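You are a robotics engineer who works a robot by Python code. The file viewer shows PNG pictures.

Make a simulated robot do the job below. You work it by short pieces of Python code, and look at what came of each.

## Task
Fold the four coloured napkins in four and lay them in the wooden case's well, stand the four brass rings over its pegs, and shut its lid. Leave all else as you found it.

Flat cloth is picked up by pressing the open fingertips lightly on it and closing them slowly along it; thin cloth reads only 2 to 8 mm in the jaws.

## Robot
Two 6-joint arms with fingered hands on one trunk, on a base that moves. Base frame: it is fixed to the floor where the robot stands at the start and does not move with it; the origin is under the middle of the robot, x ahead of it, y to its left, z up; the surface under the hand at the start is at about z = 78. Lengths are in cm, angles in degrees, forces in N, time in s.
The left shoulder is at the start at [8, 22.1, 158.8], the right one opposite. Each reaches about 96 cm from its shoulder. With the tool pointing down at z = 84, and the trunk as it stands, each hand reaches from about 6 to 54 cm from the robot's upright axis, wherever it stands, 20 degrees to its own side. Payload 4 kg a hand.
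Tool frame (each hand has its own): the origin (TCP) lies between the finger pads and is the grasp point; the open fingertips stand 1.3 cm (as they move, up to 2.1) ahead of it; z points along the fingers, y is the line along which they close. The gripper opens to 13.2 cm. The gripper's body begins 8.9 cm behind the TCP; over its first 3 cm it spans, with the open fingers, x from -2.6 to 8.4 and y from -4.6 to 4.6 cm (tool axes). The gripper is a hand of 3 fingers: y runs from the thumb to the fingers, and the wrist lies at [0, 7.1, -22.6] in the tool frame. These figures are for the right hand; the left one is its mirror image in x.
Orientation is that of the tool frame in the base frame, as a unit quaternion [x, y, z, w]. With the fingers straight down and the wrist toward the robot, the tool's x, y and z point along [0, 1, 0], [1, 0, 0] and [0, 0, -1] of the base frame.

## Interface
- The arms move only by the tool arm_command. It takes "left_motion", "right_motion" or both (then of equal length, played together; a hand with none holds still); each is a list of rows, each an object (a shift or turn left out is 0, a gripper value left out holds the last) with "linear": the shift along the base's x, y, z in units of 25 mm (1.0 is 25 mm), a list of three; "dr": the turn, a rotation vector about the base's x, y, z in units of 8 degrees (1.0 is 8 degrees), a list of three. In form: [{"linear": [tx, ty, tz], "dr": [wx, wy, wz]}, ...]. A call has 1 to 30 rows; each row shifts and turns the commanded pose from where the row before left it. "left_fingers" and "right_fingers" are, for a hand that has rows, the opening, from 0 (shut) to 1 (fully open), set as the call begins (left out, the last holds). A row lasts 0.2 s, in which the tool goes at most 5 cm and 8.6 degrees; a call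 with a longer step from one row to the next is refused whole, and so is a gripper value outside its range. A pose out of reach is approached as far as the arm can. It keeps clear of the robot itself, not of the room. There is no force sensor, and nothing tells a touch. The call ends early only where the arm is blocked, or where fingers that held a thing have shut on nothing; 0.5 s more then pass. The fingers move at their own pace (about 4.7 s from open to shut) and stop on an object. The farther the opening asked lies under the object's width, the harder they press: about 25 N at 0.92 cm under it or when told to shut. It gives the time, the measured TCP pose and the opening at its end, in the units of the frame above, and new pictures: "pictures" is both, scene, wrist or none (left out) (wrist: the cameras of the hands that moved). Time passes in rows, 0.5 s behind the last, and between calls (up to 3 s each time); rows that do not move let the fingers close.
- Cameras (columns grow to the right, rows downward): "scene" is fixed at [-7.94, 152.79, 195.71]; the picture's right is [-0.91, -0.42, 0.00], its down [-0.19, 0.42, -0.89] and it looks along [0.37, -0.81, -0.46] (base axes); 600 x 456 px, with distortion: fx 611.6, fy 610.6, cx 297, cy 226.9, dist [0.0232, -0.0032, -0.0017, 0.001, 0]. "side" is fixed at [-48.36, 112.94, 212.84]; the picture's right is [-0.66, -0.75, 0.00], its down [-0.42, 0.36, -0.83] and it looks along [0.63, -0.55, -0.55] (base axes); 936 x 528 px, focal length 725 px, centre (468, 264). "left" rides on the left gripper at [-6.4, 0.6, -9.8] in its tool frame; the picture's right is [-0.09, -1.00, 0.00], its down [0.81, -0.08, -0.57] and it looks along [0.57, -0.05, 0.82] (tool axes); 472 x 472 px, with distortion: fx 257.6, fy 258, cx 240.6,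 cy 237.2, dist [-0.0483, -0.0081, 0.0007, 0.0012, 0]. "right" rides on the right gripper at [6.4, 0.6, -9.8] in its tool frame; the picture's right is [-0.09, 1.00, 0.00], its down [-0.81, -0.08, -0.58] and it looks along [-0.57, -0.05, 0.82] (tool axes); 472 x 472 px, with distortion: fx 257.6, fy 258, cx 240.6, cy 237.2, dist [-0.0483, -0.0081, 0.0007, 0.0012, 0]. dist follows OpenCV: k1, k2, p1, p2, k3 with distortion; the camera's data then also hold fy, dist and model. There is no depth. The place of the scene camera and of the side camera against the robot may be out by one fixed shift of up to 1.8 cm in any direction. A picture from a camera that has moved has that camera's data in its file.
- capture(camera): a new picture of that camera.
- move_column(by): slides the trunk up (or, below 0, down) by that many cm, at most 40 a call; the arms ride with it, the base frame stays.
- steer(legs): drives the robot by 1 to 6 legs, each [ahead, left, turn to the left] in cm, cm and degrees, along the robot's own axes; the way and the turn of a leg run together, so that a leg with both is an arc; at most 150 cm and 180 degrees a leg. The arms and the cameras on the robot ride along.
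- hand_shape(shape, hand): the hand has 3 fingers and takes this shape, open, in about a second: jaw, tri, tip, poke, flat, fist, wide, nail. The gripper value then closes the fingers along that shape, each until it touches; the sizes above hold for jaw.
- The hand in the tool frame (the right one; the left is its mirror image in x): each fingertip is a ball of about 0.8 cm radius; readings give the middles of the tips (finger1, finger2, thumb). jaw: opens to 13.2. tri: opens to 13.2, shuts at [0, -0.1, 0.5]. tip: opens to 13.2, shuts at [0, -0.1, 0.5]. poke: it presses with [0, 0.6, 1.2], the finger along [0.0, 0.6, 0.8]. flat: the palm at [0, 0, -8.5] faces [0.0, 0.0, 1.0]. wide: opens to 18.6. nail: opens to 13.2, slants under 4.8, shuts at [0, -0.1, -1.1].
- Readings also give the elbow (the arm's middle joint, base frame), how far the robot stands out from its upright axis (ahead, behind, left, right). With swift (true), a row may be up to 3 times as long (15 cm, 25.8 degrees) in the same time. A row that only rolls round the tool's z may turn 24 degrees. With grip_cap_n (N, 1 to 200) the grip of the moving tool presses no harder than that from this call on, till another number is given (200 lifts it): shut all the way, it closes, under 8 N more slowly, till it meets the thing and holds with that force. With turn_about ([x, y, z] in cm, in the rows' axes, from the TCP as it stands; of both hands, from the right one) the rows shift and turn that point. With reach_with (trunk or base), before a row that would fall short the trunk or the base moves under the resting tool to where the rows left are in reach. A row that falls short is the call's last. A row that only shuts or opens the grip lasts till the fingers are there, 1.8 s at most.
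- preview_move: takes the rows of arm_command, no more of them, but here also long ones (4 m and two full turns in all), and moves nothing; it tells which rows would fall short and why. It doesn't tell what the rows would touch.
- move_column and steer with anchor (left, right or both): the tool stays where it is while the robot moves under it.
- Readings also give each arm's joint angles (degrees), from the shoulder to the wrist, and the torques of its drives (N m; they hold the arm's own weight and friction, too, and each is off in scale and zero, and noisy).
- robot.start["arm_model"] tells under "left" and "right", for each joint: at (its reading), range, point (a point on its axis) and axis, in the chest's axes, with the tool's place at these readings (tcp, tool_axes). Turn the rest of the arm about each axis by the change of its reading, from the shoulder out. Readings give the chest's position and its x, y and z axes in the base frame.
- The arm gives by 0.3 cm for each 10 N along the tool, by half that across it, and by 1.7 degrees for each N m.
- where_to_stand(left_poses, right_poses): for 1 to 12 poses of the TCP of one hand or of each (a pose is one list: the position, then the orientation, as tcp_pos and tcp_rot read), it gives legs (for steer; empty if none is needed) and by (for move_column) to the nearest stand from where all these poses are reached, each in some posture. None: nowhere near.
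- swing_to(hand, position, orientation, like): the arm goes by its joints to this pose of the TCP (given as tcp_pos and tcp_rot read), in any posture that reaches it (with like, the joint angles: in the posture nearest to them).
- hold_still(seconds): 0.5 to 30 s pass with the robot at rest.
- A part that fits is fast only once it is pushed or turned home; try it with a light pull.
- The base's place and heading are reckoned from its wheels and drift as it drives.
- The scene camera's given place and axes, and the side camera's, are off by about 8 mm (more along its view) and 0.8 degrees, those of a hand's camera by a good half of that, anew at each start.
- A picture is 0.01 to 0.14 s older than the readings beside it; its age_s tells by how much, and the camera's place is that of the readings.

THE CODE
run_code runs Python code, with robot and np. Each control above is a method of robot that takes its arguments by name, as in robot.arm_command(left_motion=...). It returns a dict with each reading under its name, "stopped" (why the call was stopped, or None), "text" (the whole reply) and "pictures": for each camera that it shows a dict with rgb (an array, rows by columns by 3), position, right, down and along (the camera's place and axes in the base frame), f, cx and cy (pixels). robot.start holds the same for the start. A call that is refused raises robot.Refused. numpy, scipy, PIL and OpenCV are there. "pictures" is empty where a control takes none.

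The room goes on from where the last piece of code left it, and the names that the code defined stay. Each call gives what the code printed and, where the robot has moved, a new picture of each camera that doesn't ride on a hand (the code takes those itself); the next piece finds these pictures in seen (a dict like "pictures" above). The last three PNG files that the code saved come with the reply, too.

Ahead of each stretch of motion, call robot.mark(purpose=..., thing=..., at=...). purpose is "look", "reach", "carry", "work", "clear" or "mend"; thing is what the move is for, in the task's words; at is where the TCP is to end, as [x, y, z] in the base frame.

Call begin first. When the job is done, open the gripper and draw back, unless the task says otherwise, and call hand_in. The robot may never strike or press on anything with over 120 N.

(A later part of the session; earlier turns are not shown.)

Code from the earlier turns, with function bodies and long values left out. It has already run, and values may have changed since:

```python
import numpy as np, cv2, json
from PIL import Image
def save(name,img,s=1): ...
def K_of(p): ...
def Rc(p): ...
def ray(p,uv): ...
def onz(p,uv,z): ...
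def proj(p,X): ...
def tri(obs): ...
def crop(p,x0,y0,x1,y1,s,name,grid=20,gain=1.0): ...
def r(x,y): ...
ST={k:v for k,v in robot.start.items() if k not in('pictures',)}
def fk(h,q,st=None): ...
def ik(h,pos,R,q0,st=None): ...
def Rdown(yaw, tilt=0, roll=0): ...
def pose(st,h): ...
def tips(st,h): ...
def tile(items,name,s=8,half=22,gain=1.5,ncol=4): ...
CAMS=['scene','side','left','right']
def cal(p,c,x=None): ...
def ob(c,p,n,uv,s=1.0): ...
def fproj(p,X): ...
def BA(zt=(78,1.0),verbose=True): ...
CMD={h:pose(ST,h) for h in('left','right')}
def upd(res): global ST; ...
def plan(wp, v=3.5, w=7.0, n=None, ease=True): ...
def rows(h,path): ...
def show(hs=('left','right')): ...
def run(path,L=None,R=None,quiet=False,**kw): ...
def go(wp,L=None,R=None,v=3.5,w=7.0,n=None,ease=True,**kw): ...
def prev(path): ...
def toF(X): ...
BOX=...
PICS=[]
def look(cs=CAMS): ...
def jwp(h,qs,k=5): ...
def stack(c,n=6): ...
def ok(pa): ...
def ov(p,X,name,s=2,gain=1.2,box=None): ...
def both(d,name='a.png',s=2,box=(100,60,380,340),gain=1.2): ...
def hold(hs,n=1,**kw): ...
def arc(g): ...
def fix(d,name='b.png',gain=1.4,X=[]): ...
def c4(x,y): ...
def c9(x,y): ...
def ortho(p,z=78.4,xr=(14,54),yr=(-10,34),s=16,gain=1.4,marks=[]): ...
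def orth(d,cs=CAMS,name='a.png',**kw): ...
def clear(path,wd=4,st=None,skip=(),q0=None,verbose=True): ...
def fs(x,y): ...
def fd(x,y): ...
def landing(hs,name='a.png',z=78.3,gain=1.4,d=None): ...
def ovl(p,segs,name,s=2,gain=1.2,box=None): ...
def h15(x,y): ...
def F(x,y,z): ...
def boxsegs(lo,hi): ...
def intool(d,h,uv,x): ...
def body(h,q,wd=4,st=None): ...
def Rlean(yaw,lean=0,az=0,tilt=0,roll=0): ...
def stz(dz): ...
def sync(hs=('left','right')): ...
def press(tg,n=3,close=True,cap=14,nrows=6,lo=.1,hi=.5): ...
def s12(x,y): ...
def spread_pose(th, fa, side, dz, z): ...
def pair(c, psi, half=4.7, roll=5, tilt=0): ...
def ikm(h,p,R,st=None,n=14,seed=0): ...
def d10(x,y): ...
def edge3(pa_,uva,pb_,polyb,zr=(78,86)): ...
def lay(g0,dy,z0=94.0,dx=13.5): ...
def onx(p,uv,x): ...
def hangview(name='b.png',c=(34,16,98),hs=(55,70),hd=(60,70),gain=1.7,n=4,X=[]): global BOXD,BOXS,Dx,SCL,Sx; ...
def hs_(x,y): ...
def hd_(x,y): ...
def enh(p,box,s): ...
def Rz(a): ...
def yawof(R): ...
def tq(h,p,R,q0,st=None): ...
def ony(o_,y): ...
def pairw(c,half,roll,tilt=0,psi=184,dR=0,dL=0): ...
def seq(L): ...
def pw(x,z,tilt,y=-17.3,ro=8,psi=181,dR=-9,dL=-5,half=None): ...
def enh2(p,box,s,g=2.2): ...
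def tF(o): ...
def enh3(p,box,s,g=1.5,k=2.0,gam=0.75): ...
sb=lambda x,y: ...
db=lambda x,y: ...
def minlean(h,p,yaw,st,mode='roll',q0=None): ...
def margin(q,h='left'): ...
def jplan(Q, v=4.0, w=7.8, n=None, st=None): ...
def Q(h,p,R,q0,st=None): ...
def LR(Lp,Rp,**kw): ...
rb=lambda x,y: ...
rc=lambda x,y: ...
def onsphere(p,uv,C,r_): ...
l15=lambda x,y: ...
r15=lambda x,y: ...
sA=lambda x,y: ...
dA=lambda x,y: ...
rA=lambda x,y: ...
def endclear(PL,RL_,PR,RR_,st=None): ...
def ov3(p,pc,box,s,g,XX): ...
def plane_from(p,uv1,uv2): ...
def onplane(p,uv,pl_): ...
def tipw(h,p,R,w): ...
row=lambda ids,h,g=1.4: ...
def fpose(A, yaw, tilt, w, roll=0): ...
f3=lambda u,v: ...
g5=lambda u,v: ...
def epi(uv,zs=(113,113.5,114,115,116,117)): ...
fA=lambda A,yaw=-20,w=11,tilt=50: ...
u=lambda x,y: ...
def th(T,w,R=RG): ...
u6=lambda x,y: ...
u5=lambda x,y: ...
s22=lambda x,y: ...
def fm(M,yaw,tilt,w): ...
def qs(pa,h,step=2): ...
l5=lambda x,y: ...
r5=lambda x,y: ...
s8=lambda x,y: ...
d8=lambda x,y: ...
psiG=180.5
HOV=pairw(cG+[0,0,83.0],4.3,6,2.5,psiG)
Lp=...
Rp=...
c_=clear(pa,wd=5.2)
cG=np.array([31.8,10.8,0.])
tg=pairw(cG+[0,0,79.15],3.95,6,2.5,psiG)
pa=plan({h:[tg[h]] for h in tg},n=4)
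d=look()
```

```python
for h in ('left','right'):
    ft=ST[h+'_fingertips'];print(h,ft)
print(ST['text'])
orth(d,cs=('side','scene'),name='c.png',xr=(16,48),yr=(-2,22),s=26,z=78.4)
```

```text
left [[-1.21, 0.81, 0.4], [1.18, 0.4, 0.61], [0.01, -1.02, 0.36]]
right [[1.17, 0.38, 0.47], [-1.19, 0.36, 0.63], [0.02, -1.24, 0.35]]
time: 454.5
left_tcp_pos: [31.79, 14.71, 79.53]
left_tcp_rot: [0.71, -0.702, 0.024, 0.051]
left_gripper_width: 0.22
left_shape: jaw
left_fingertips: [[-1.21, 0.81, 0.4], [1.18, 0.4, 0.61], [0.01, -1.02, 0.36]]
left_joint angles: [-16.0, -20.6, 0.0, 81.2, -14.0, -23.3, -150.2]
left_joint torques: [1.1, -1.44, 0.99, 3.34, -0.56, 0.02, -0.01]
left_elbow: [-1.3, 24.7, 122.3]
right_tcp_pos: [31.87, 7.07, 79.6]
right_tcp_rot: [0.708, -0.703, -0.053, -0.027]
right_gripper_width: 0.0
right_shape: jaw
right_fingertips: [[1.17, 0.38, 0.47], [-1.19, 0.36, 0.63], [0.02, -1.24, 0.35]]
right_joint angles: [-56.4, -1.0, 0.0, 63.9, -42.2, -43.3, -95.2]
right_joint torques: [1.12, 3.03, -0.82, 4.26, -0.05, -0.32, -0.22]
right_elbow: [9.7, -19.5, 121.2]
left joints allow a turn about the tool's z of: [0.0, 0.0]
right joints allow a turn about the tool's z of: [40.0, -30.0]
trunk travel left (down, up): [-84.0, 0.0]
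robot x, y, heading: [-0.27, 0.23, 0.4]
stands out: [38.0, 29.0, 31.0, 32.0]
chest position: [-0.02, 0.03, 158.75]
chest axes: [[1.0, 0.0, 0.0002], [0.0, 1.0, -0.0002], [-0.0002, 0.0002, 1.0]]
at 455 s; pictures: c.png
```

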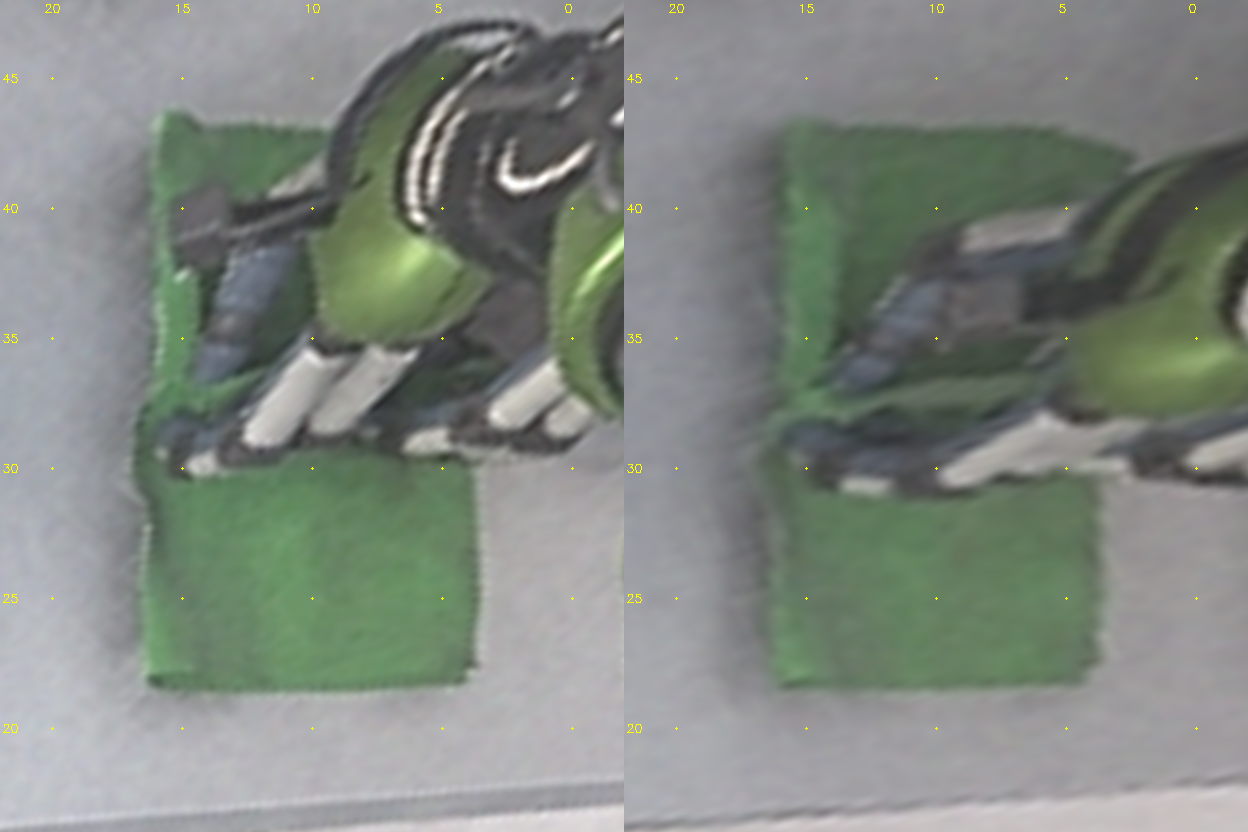

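```python
HF=3.95
pa=plan(seq([pairw(cG+[0,0,83],HF,6,1.5,psiG),pairw(cG+[0,0,93.5],HF,6.5,0,psiG)]),v=2.2)
print(clear(pa,wd=0.5),ok(pa))
robot.mark(purpose='carry',thing='green napkin',at=[31.8,10.8,93.5])
run(pa)
for h in ('left','right'): print(h,ST[h+'_fingertips'])
d=look()
def crop(p,box,s): return np.array(Image.fromarray(p['rgb']).crop(box).resize(((box[2]-box[0])*s,(box[3]-box[1])*s),Image.LANCZOS))
A=crop(d['side'],(490,330,660,490),4);B=crop(d['scene'],(310,230,470,390),4)
Image.fromarray(np.hstack([A,B])).save('a.png')
Image.fromarray(np.hstack([d['left']['rgb'],d['right']['rgb']])).resize((1416,708)).save('b.png')
```

```text
left 9 rows ikerr 0.0 qend [ -16.  -30.    0.  112.   -8.  -42. -157.] maxdq 5.0 {}
right 9 rows ikerr 0.0 qend [ -57.  -10.    0.   97.  -33.  -63. -112.] maxdq 6.0 {'wallL': (2.3, 'cam', 0)}
between arms (1.6, 'flange', 'flange', 0)
1.6 True
left pos [31.78 14.75 93.46] err [ 0.01  0.   -0.04] rot err [ 0.02 -0.14 -0.17] w 0.11 q [-16.4, -31.0, 0.0, 112.5, -8.9, -41.6, -156.3] tq [1.62, -2.13, 0.6, 8.28, -1.04, 0.18, -0.21]
right pos [31.87  7.01 93.7 ] err [0.04 0.16 0.2 ] rot err [ 0.31 -0.53  0.28] w 0.0 q [-57.8, -10.3, 0.0, 98.0, -33.9, -62.7, -111.5] tq [2.35, 2.78, -0.47, 7.7, -0.8, -0.37, -0.39]
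t 456.9 stopped None chest [0.09, 0.06, 158.75]
left [[-1.19, 0.65, 0.39], [1.18, 0.4, 0.61], [0.01, -1.02, 0.36]]
right [[1.14, 0.3, 0.5], [-1.19, 0.36, 0.63], [0.02, -1.24, 0.35]]
pic set 109
at 457 s; pictures: scene, side, a.png, b.png
```

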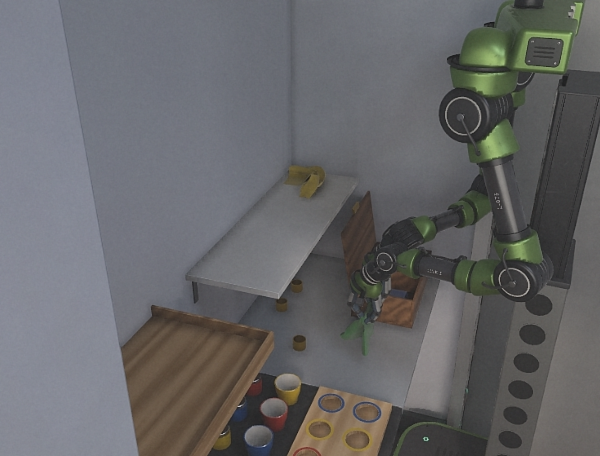

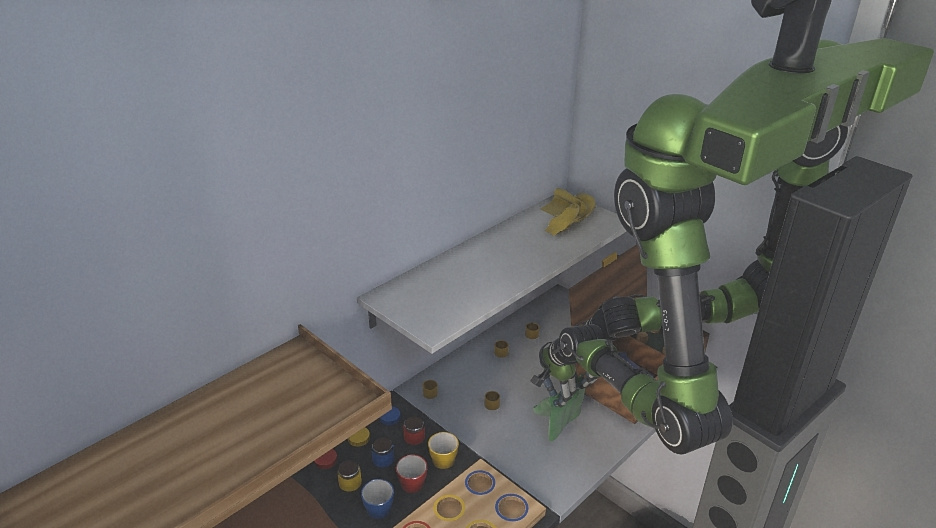

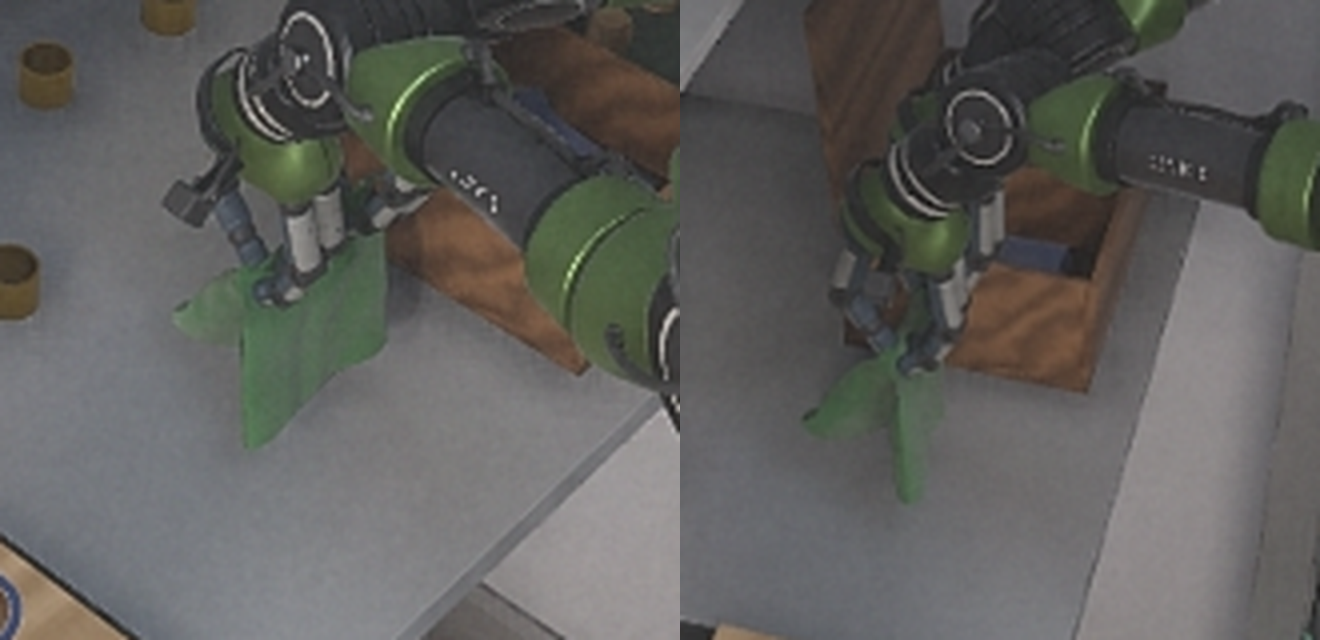

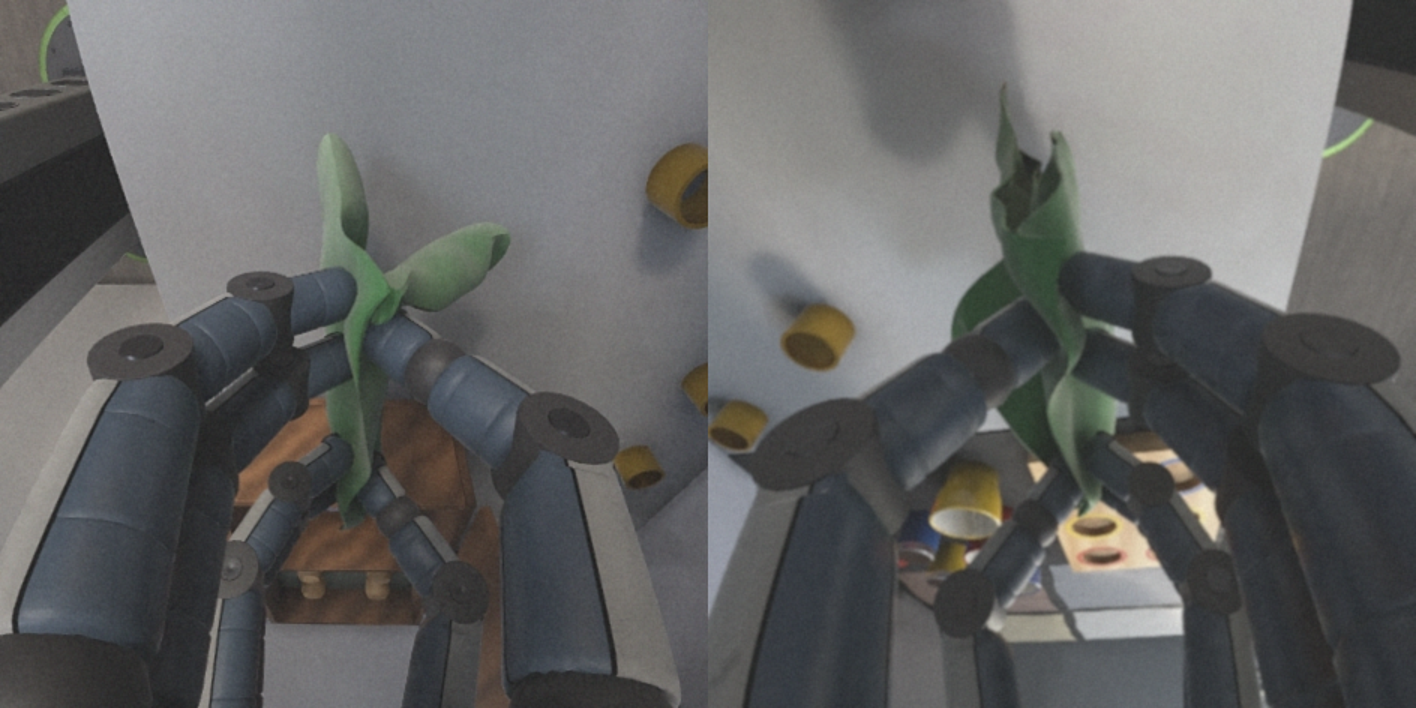

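```python
d=PICS[109]
C={c:cal(d[c],c) for c in CAMS}
print('flare tip',tri([(C['left'],(339,159)),(C['side'],(533.75,408.75)),(C['scene'],(341.25,336.25))]))
print('near fold corner',tri([(C['left'],(219,90)),(C['side'],(490+250/4,330+447/4)),(C['scene'],(310+(908-680)/4,230+503/4))]))
print('near right corner',tri([(C['right'],((1055-708)/1.5,133/1.5)),(C['side'],(490+387/4,330+345/4))]))
print(BOX)
```

```text
flare tip (array([38.91, 14.54, 84.25]), [0.24, 0.06, 0.19])
near fold corner (array([29.72, 17.55, 82.16]), [0.31, 0.24, 0.07])
near right corner (array([31.49,  4.34, 81.22]), [1.14, 1.14])
{'shelf': ([49.2, -60, 111.1], [80, 37.6, 113.2]), 'tray': ([44, 52, 107], [80, 150, 114]), 'cups': ([18, 31, 78], [75, 90, 86]), 'wall': ([79, -100, 0], [90, 200, 300]), 'lid_lo': ([42, -41.5, 88], [45.3, -7.2, 98]), 'lid_hi': ([44, -41.5, 98], [47.6, -7.2, 108.5]), 'wallL': ([22.1, -8.2, 78], [42, -7.0, 88.6]), 'wallN': ([22.1, -41.2, 78], [23.4, -7, 88.6]), 'wallF': ([41, -41.2, 78], [42.1, -7, 88.6]), 'wallR': ([22.1, -41.2, 78], [42.1, -39.9, 88.6]), 'div': ([22.1, -27, 78], [42, -26, 86.4])}
at 457 s; pictures: none, as the robot has not moved
```

```python
YW=-17.1
W1=[pairw((32.3,6,102.0),HF,7.5,-4,184),pairw(F(31.8,-7,103.2),HF,8,-5,183,-4,-2),pw(31,102,-2,YW)]
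pa=plan(seq(W1),v=2.8)
c_=clear(pa,wd=0.5);o_=ok(pa);print(c_,o_)
# check the rest, too
def chain(pa,W,**kw):
    global CMD
    sv=dict(CMD)
    for h in pa: CMD[h]=pa[h][-1]
    try: p2=plan(W,**kw)
    finally: CMD.update(sv)
    return {h:pa[h]+p2[h] for h in pa},p2
W2=[pw(32,97.5,0,YW),pw(34,95.6,-2,YW),pw(38,95.2,-10,YW),pw(38,93.3,-11,YW),pw(35.6,92.1,-8,YW),pw(32.8,90.3,-4,YW),pw(30.8,88,-1,YW),pw(29.7,85.3,2,YW)]
al,p2=chain(pa,seq(W2),v=1.9)
print(clear(al,wd=0.5),ok(al))
```

```text
left 14 rows ikerr 0.0 qend [ -60.   -7.    0.  108.  -31.  -72. -119.] maxdq 6.0 {}
right 14 rows ikerr 0.0 qend [  -5.  -35.    0.  128.   -3.  -51. -164.] maxdq 8.0 {}
between arms (1.9, 'flange', 'flange', 0)
1.9 True
left 30 rows ikerr 0.0 qend [ -60.   -2.    0.   76.  -36.  -51. -103.] maxdq 6.0 {'lid_lo': (-0.1, 'tb', 21), 'lid_hi': (1.5, 'tb', 20), 'wallL': (1.8, 'f2', 29), 'wallF': (3.5, 'th', 22), 'wallN': (1.7, 'f1', 29)}
right 30 rows ikerr 0.0 qend [  -3.  -28.    0.   96.   -2.  -30. -164.] maxdq 8.0 {'lid_lo': (0.4, 'tb', 21), 'lid_hi': (2.2, 'tb', 21), 'wallF': (3.8, 'th', 22), 'div': (3.1, 'f1', 29), 'wallN': (1.0, 'f1', 29)}
between arms (1.9, 'flange', 'flange', 0)
-0.11647533388303866 True
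at 458 s; pictures: scene, side
```

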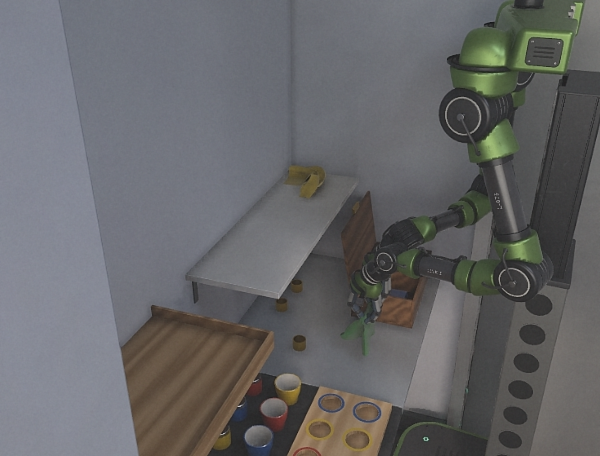

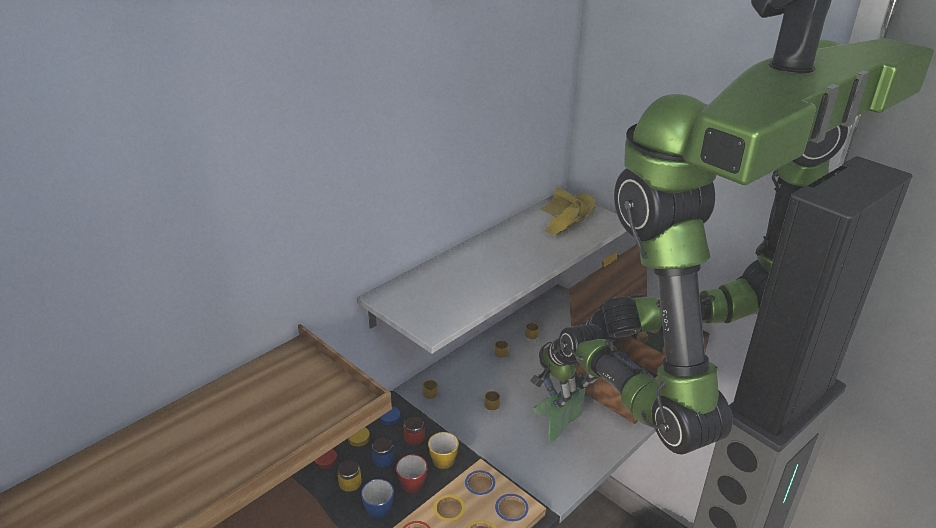

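```python
robot.mark(purpose='carry',thing='green napkin',at=list(map(float,F(30,YW,85.3))))
run(pa)
for h in ('left','right'): print(h,ST[h+'_fingertips'])
d=look()
A=crop(d['side'],(560,250,730,410),4);B=crop(d['scene'],(310,180,470,340),4)
Image.fromarray(np.hstack([A,B])).save('a.png')
Image.fromarray(np.hstack([d['left']['rgb'],d['right']['rgb']])).resize((1416,708)).save('b.png')
```

```text
left pos [ 32.04 -11.14 102.05] err [-0.01 -0.19  0.05] rot err [-0.3  -0.14  0.  ] w 0.11 q [-60.9, -6.8, 0.0, 108.2, -31.8, -72.2, -118.3] tq [1.51, 4.97, 0.72, 8.16, -0.85, -0.26, -0.12]
right pos [ 32.14 -18.82 102.23] err [-0.05  0.03  0.23] rot err [ 0.15 -0.48  0.27] w 0.0 q [-4.3, -35.4, 0.0, 128.8, -2.5, -50.4, -164.3] tq [1.93, -1.0, -0.44, 9.03, -0.98, 0.55, -0.37]
t 461.7 stopped None chest [0.09, -0.07, 158.75]
left [[-1.19, 0.65, 0.39], [1.18, 0.4, 0.61], [0.01, -1.02, 0.36]]
right [[1.14, 0.3, 0.5], [-1.19, 0.4, 0.51], [0.02, -1.24, 0.35]]
pic set 110
at 462 s; pictures: scene, side, a.png, b.png
```

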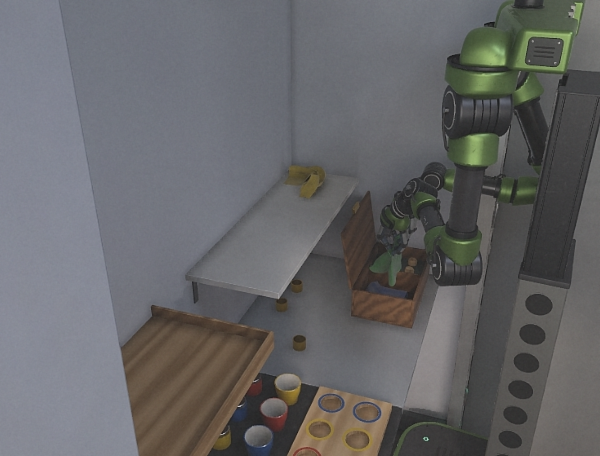

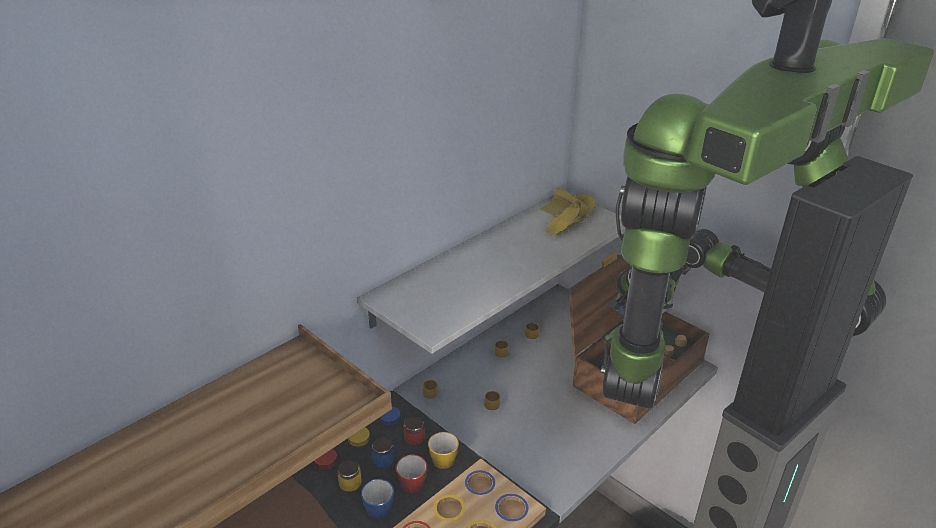

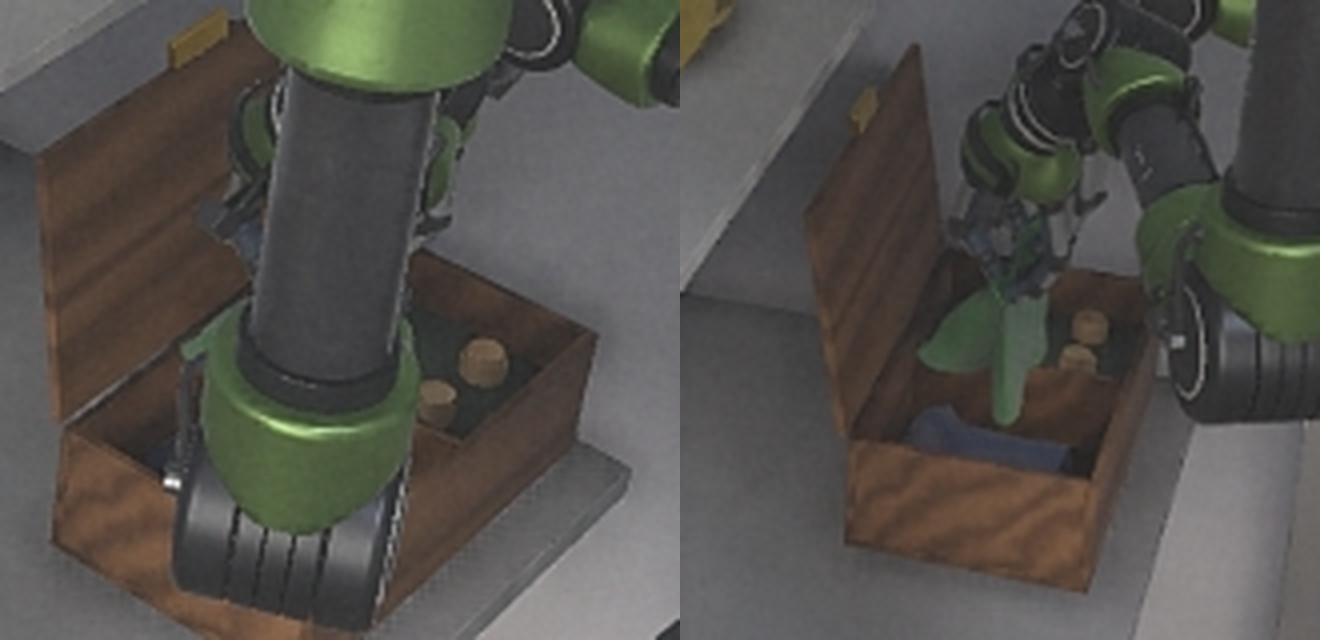

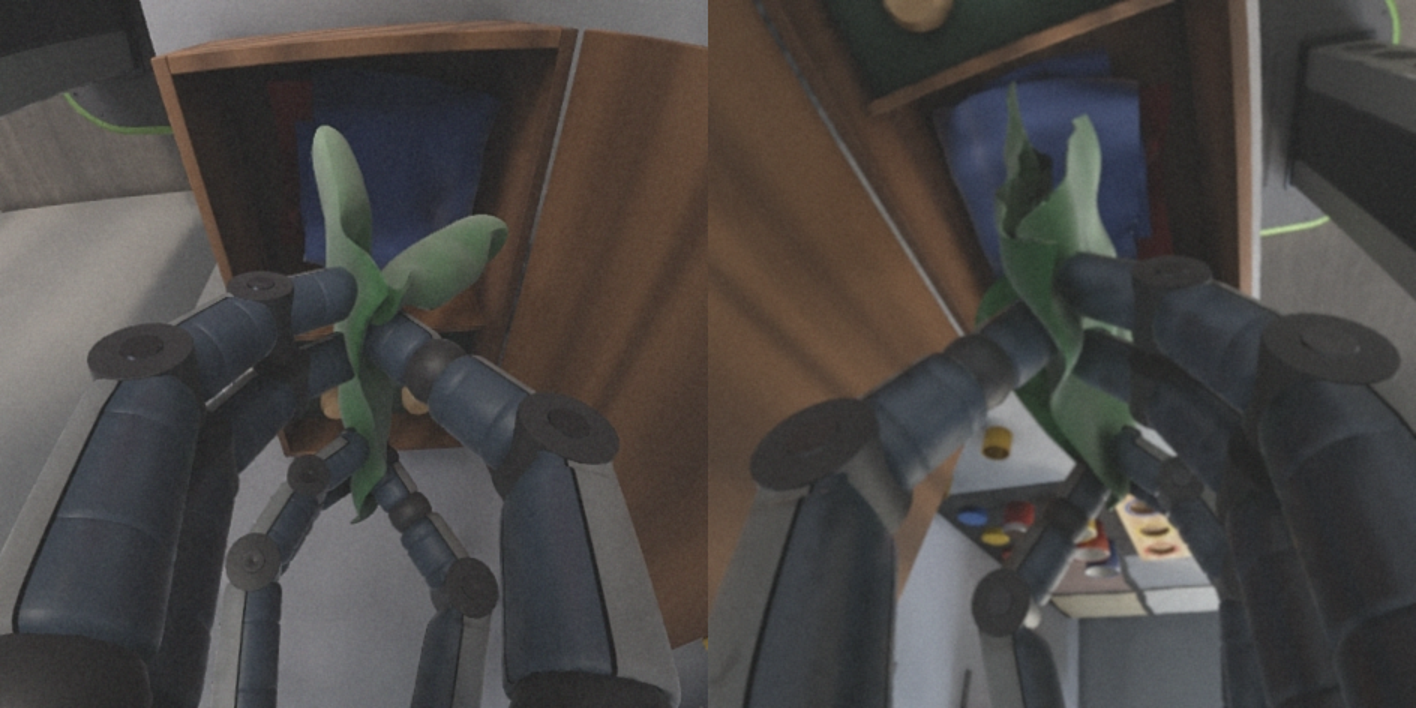

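```python
for k in ('lid_lo','lid_hi'): BOX.pop(k)
for i,z0 in enumerate(np.arange(88.5,108.5,2.5)):
    BOX['lid%d'%i]=([41.9+(z0-88.5)*.21,-41.5,z0],[43.5+(z0+2.5-88.5)*.21,-7.2,z0+2.5])
W2=[pw(32,97.5,0,YW),pw(34,95.8,-3,YW),pw(37.3,95.2,-13,YW),pw(37.8,93.5,-14,YW)]
pa=plan(seq(W2),v=1.9)
c_=clear(pa,wd=0.5);o_=ok(pa);print(c_,o_)
if c_>.8 and o_:
    run(pa)
    d=look()
    A=crop(d['side'],(560,250,730,410),4);B=crop(d['scene'],(310,200,470,360),4)
    Image.fromarray(np.hstack([A,B])).save('a.png')
    Image.fromarray((np.clip((np.hstack([d['left']['rgb'],d['right']['rgb']])/255.)**.7,0,1)*255).astype(np.uint8)).resize((1416,708)).save('b.png')
```

```text
left 8 rows ikerr 0.0 qend [ -56.   -5.    0.   88.  -48.  -50. -105.] maxdq 7.0 {'lid3': (1.5, 'tb', 7), 'lid1': (2.1, 'th', 7), 'lid2': (1.8, 'th', 7), 'lid4': (2.0, 'tb', 7), 'lid5': (3.0, 'tb', 6), 'lid0': (2.6, 'th', 7)}
right 8 rows ikerr 0.0 qend [  -8.  -28.    0.  107.  -16.  -25. -152.] maxdq 8.0 {'lid1': (2.6, 'th', 7), 'lid2': (2.4, 'th', 7), 'lid3': (2.1, 'tb', 7), 'lid4': (2.7, 'tb', 7), 'lid5': (3.6, 'tb', 6), 'lid0': (3.0, 'th', 7)}
between arms (2.3, 'flange', 'flange', 7)
1.485989663208541 True
left pos [ 38.84 -10.67  93.51] err [ 0.01 -0.2   0.01] rot err [-0.13 -0.16 -0.42] w 0.11 q [-56.8, -4.9, 0.0, 88.4, -48.6, -50.1, -104.6] tq [1.39, 5.32, 0.53, 7.23, -1.08, -0.42, -0.12]
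right pos [ 38.95 -18.36  93.72] err [-0.02  0.01  0.22] rot err [ 0.46 -0.34  0.26] w 0.0 q [-6.8, -28.5, 0.0, 107.3, -13.1, -24.6, -154.2] tq [1.86, 0.36, -0.29, 8.85, -0.87, 0.62, -0.35]
t 464.1 stopped None chest [0.12, -0.08, 158.75]
pic set 111
at 465 s; pictures: scene, side, a.png, b.png
```

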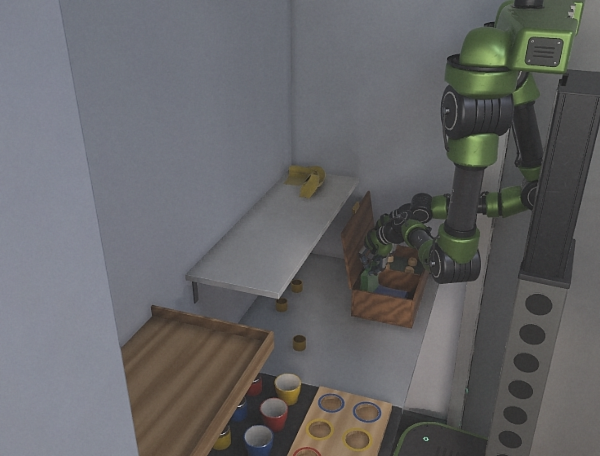

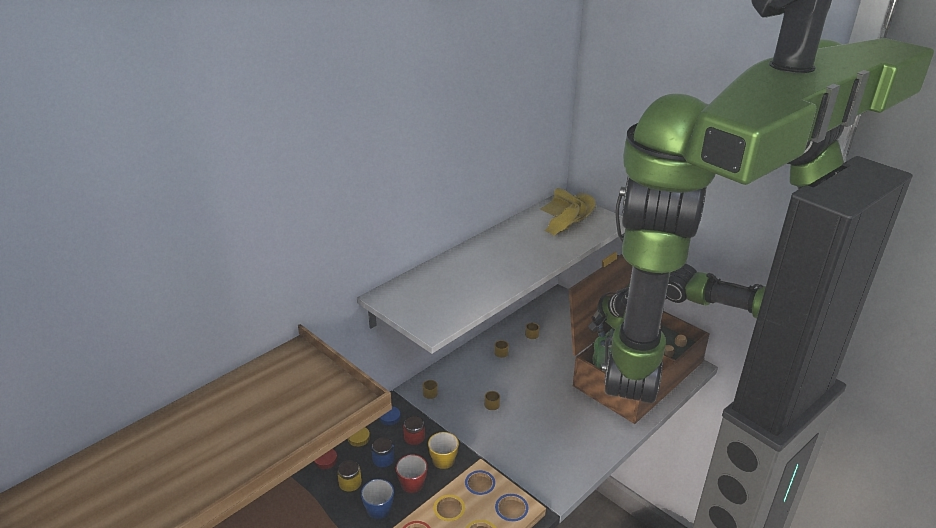

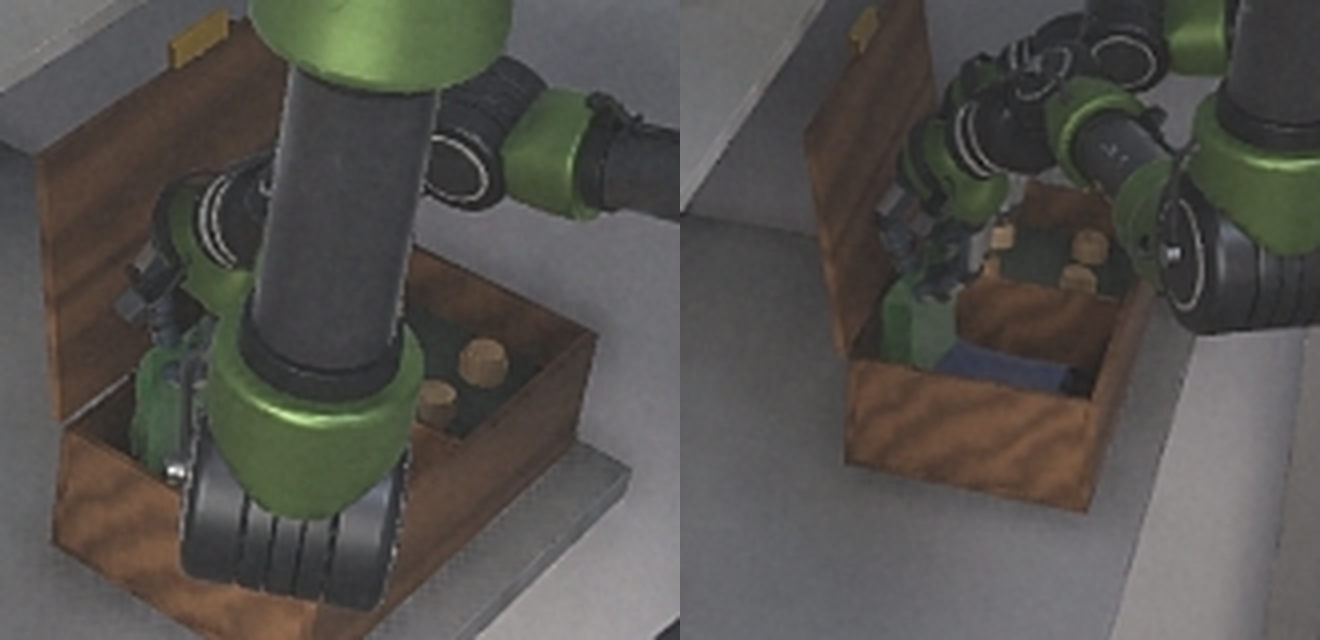

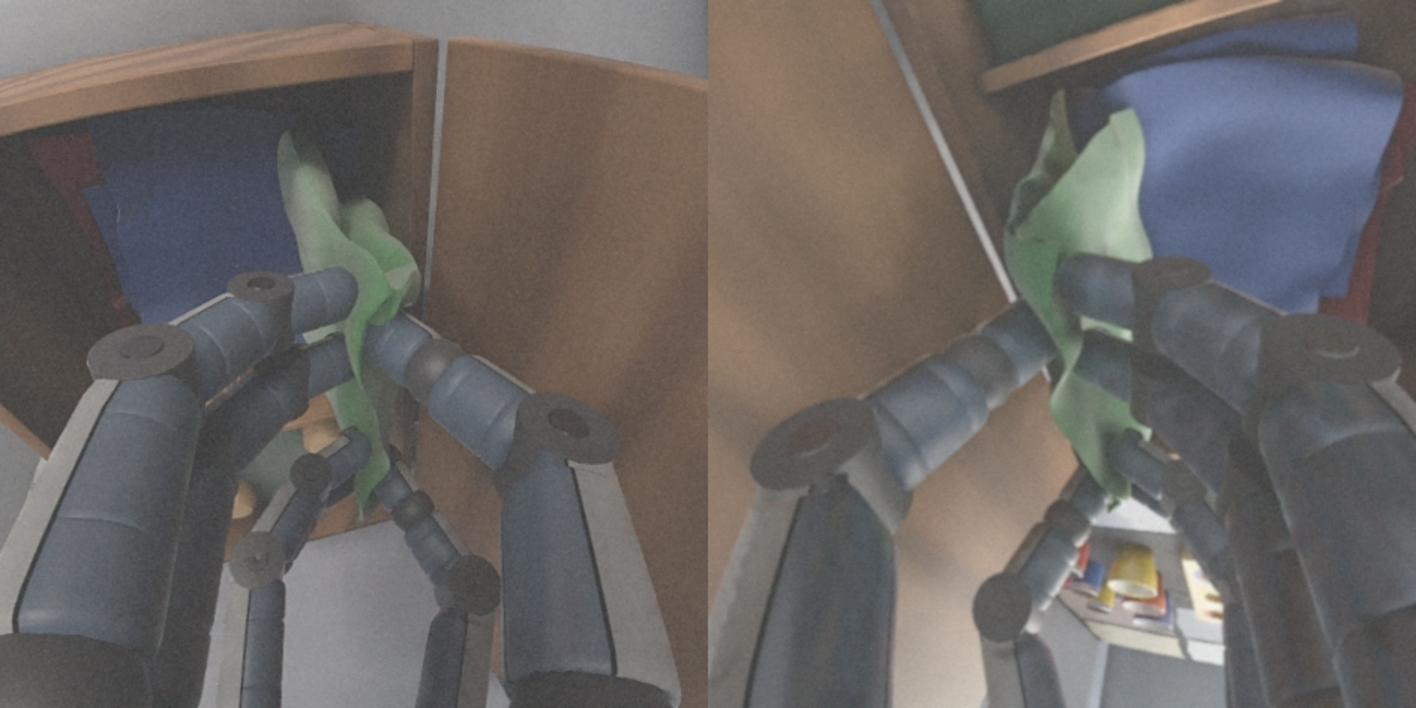

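```python
d=PICS[111];C={c:cal(d[c],c) for c in CAMS}
for z in (81.5,82.2):
    print(z,toF(onz(C['left'],(193,89),z)),toF(onz(C['right'],(280,73),z)),toF(onz(C['right'],(235,61),z)))
W3=[pw(36.2,92.5,-14,YW),pw(33.6,91.0,-10,YW),pw(31.2,88.8,-4,YW),pw(30.0,86.8,0,YW),pw(29.7,85.3,3,YW)]
pa=plan(seq(W3),v=1.7)
c_=clear(pa,wd=0.5);o_=ok(pa);print(c_,o_)
print(clear({h:[pa[h][-1]] for h in pa},wd=2.3))
```

```text
81.5 [ 37.6  -10.67  81.5 ] [ 37.26 -23.6   81.5 ] [ 40.03 -25.03  81.5 ]
82.2 [ 37.56 -10.49  82.2 ] [ 37.15 -23.72  82.2 ] [ 39.82 -25.1   82.2 ]
left 9 rows ikerr 0.0 qend [ -60.   -2.    0.   76.  -34.  -51. -105.] maxdq 3.0 {'wallF': (4.0, 'th', 0), 'lid0': (2.9, 'th', 0), 'lid1': (2.5, 'th', 0), 'lid2': (2.2, 'th', 0), 'lid3': (2.0, 'tb', 0), 'lid4': (2.5, 'tb', 0), 'lid5': (3.8, 'tb', 0), 'wallL': (1.8, 'f2', 8), 'wallN': (1.8, 'f1', 8)}
right 9 rows ikerr 0.0 qend [  -4.  -27.    0.   97.   -2.  -32. -164.] maxdq 3.0 {'lid0': (3.2, 'th', 0), 'lid1': (3.0, 'th', 0), 'lid2': (2.8, 'tb', 0), 'lid3': (2.6, 'tb', 0), 'lid4': (3.2, 'tb', 0), 'div': (3.1, 'f1', 8), 'wallN': (1.1, 'f1', 8)}
between arms (2.3, 'flange', 'flange', 1)
1.1137669355272721 True
left 1 rows ikerr 0.0 qend [ -60.   -2.    0.   76.  -34.  -51. -105.] maxdq 14.0 {'wallL': (1.7, 'f2', 0), 'wallN': (1.3, 'f1', 0)}
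right 1 rows ikerr 0.0 qend [  -4.  -27.    0.   97.   -2.  -32. -164.] maxdq 11.0 {'wallN': (0.6, 'f1', 0), 'div': (3.0, 'th', 0)}
between arms (2.5, 'flange', 'flange', 0)
0.5931846311545887
at 465 s; pictures: scene, side
```

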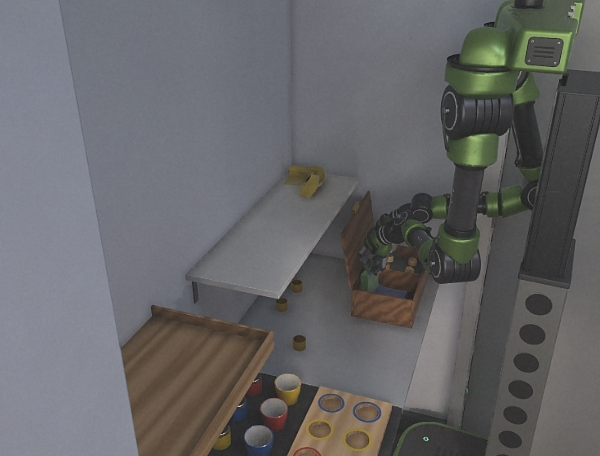

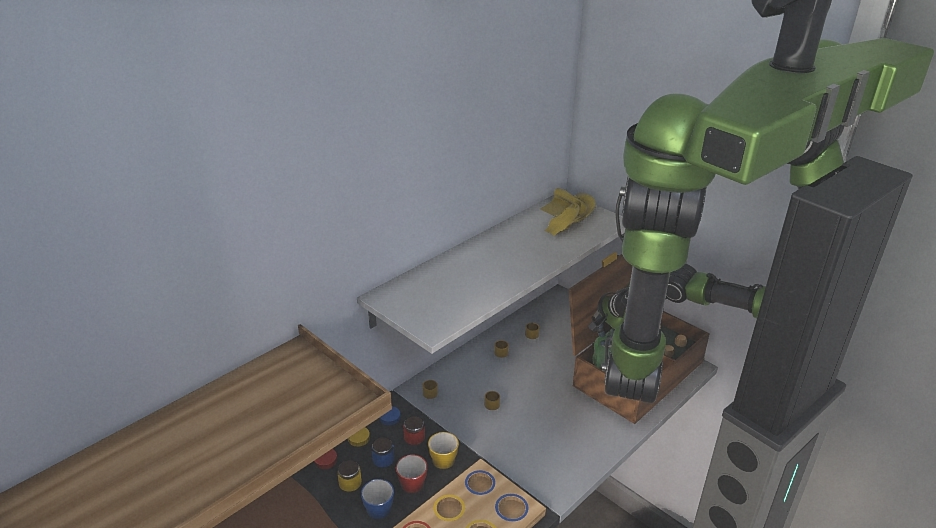

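```python
W3=[pw(36.2,92.6,-14,YW),pw(33.6,91.1,-10,YW),pw(31.3,88.9,-4,YW),pw(30.2,86.8,1,YW),pw(29.9,85.2,5,YW)]
pa=plan(seq(W3),v=1.7)
c_=clear(pa,wd=0.5,verbose=False);o_=ok(pa);print(c_,o_,clear({h:[pa[h][-1]] for h in pa},wd=2.3,verbose=False))
def wr(d,name='b.png',g=.7): Image.fromarray((np.clip((np.hstack([d['left']['rgb'],d['right']['rgb']])/255.)**g,0,1)*255).astype(np.uint8)).resize((1416,708)).save(name)
if c_>.8 and o_:
    run(pa)
    d=look()
    A=crop(d['side'],(560,270,730,430),4);B=crop(d['scene'],(310,200,470,360),4)
    Image.fromarray(np.hstack([A,B])).save('a.png'); wr(d)
```

```text
1.436596178964066 True 0.9194525444543709
left pos [ 31.02 -11.25  85.28] err [ 0.07 -0.23  0.08] rot err [-0.23 -0.47  0.03] w 0.11 q [-59.0, -1.5, 0.0, 75.6, -32.1, -51.0, -106.4] tq [1.6, 5.69, 0.75, 6.57, -0.65, -0.41, -0.07]
right pos [ 31.12 -18.93  85.41] err [ 0.03 -0.01  0.21] rot err [ 0.41 -0.56  0.07] w 0.0 q [-2.2, -26.7, 0.0, 96.7, 0.7, -33.6, -166.9] tq [2.08, 0.21, -0.59, 7.94, -0.57, 0.44, -0.38]
t 466.8 stopped None chest [0.14, -0.1, 158.75]
pic set 112
at 467 s; pictures: scene, side, a.png, b.png
```

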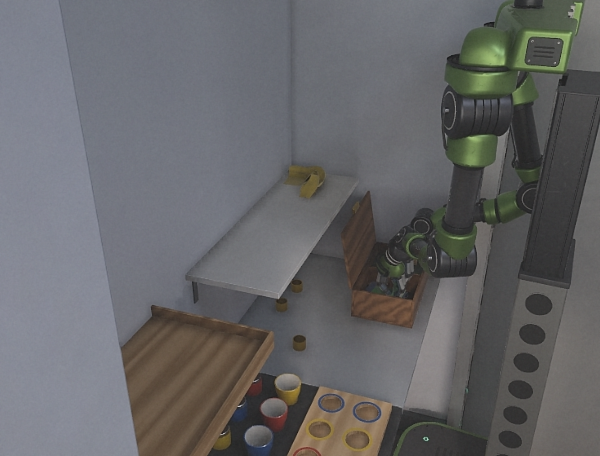

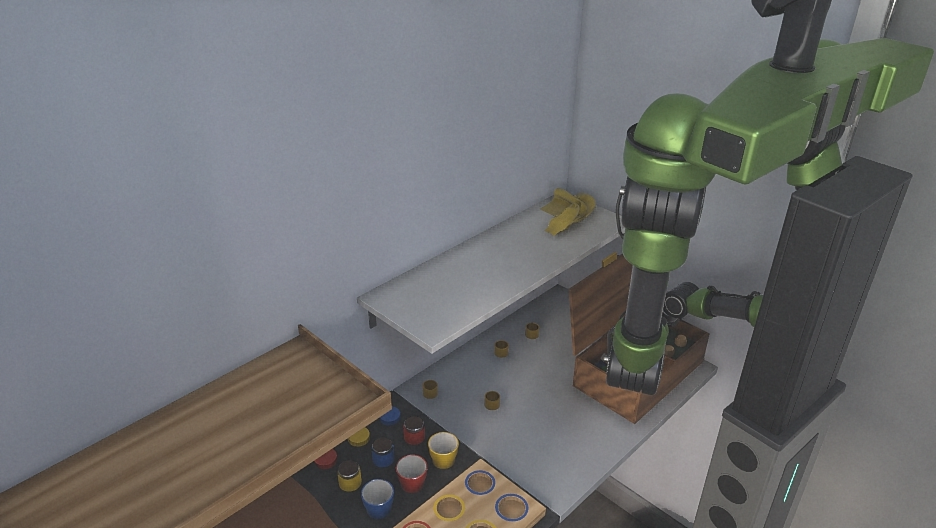

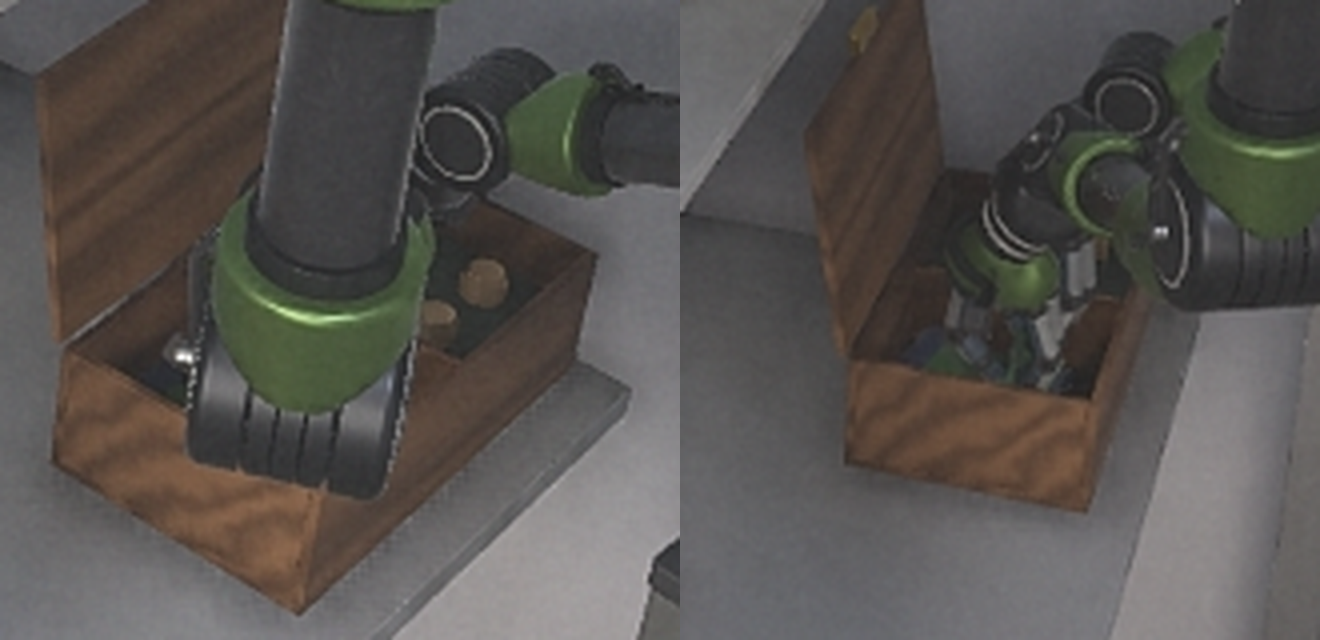

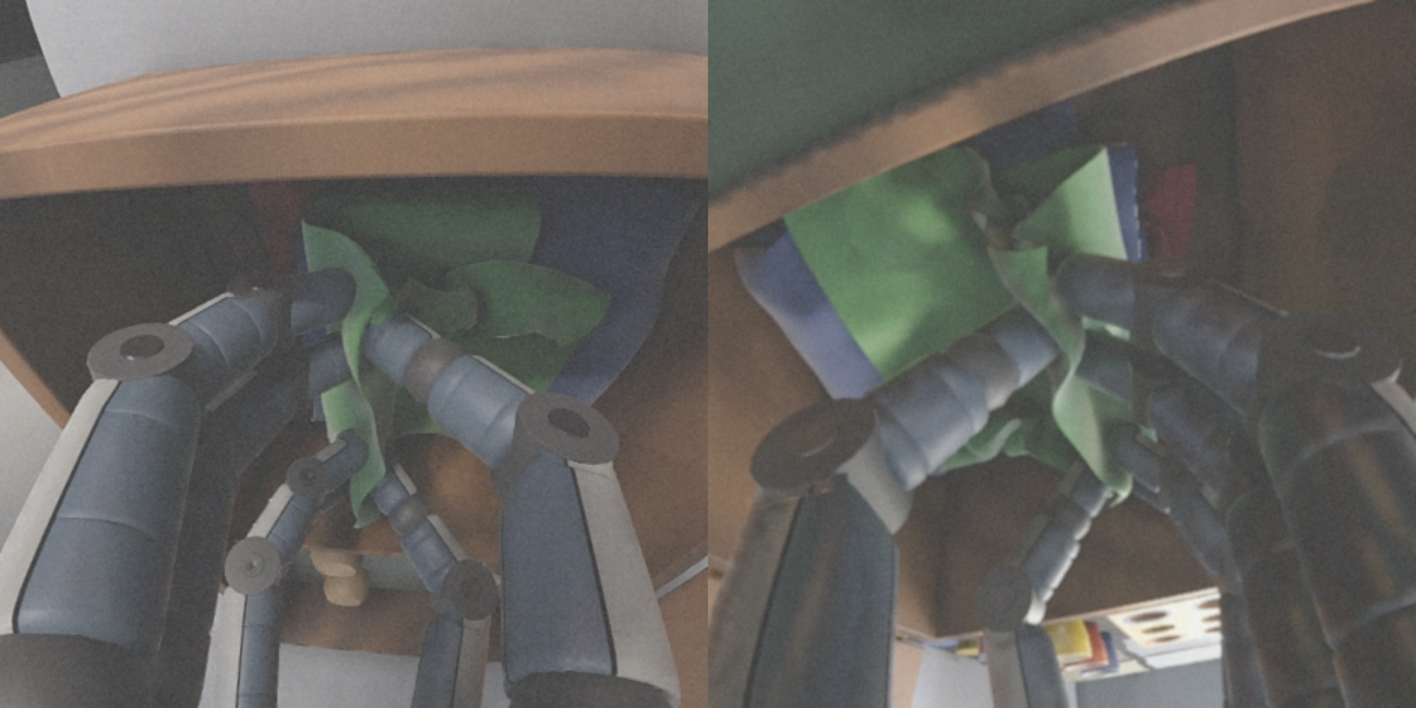

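```python
pl=stack('left',8);pr=stack('right',8)
def big(p,box,s,g=.55,k=1.0):
    a=np.array(Image.fromarray(p['rgb']).crop(box).resize(((box[2]-box[0])*s,(box[3]-box[1])*s),Image.BICUBIC))/255.
    return (np.clip((a*k)**g,0,1)*255).astype(np.uint8)
Image.fromarray(big(pl,(170,100,450,330),5,.7,2.2)).save('c.png')
Image.fromarray(big(pr,(20,70,340,350),4,.7,1.6)).save('d.png')
dd={'left':pl,'right':pr}
orth(dd,cs=('left','right'),name='a.png',xr=(22,44),yr=(-26,-4),s=30,z=82,gain=1.8)
```

```text
at 467 s; pictures: c.png, d.png, a.png
```

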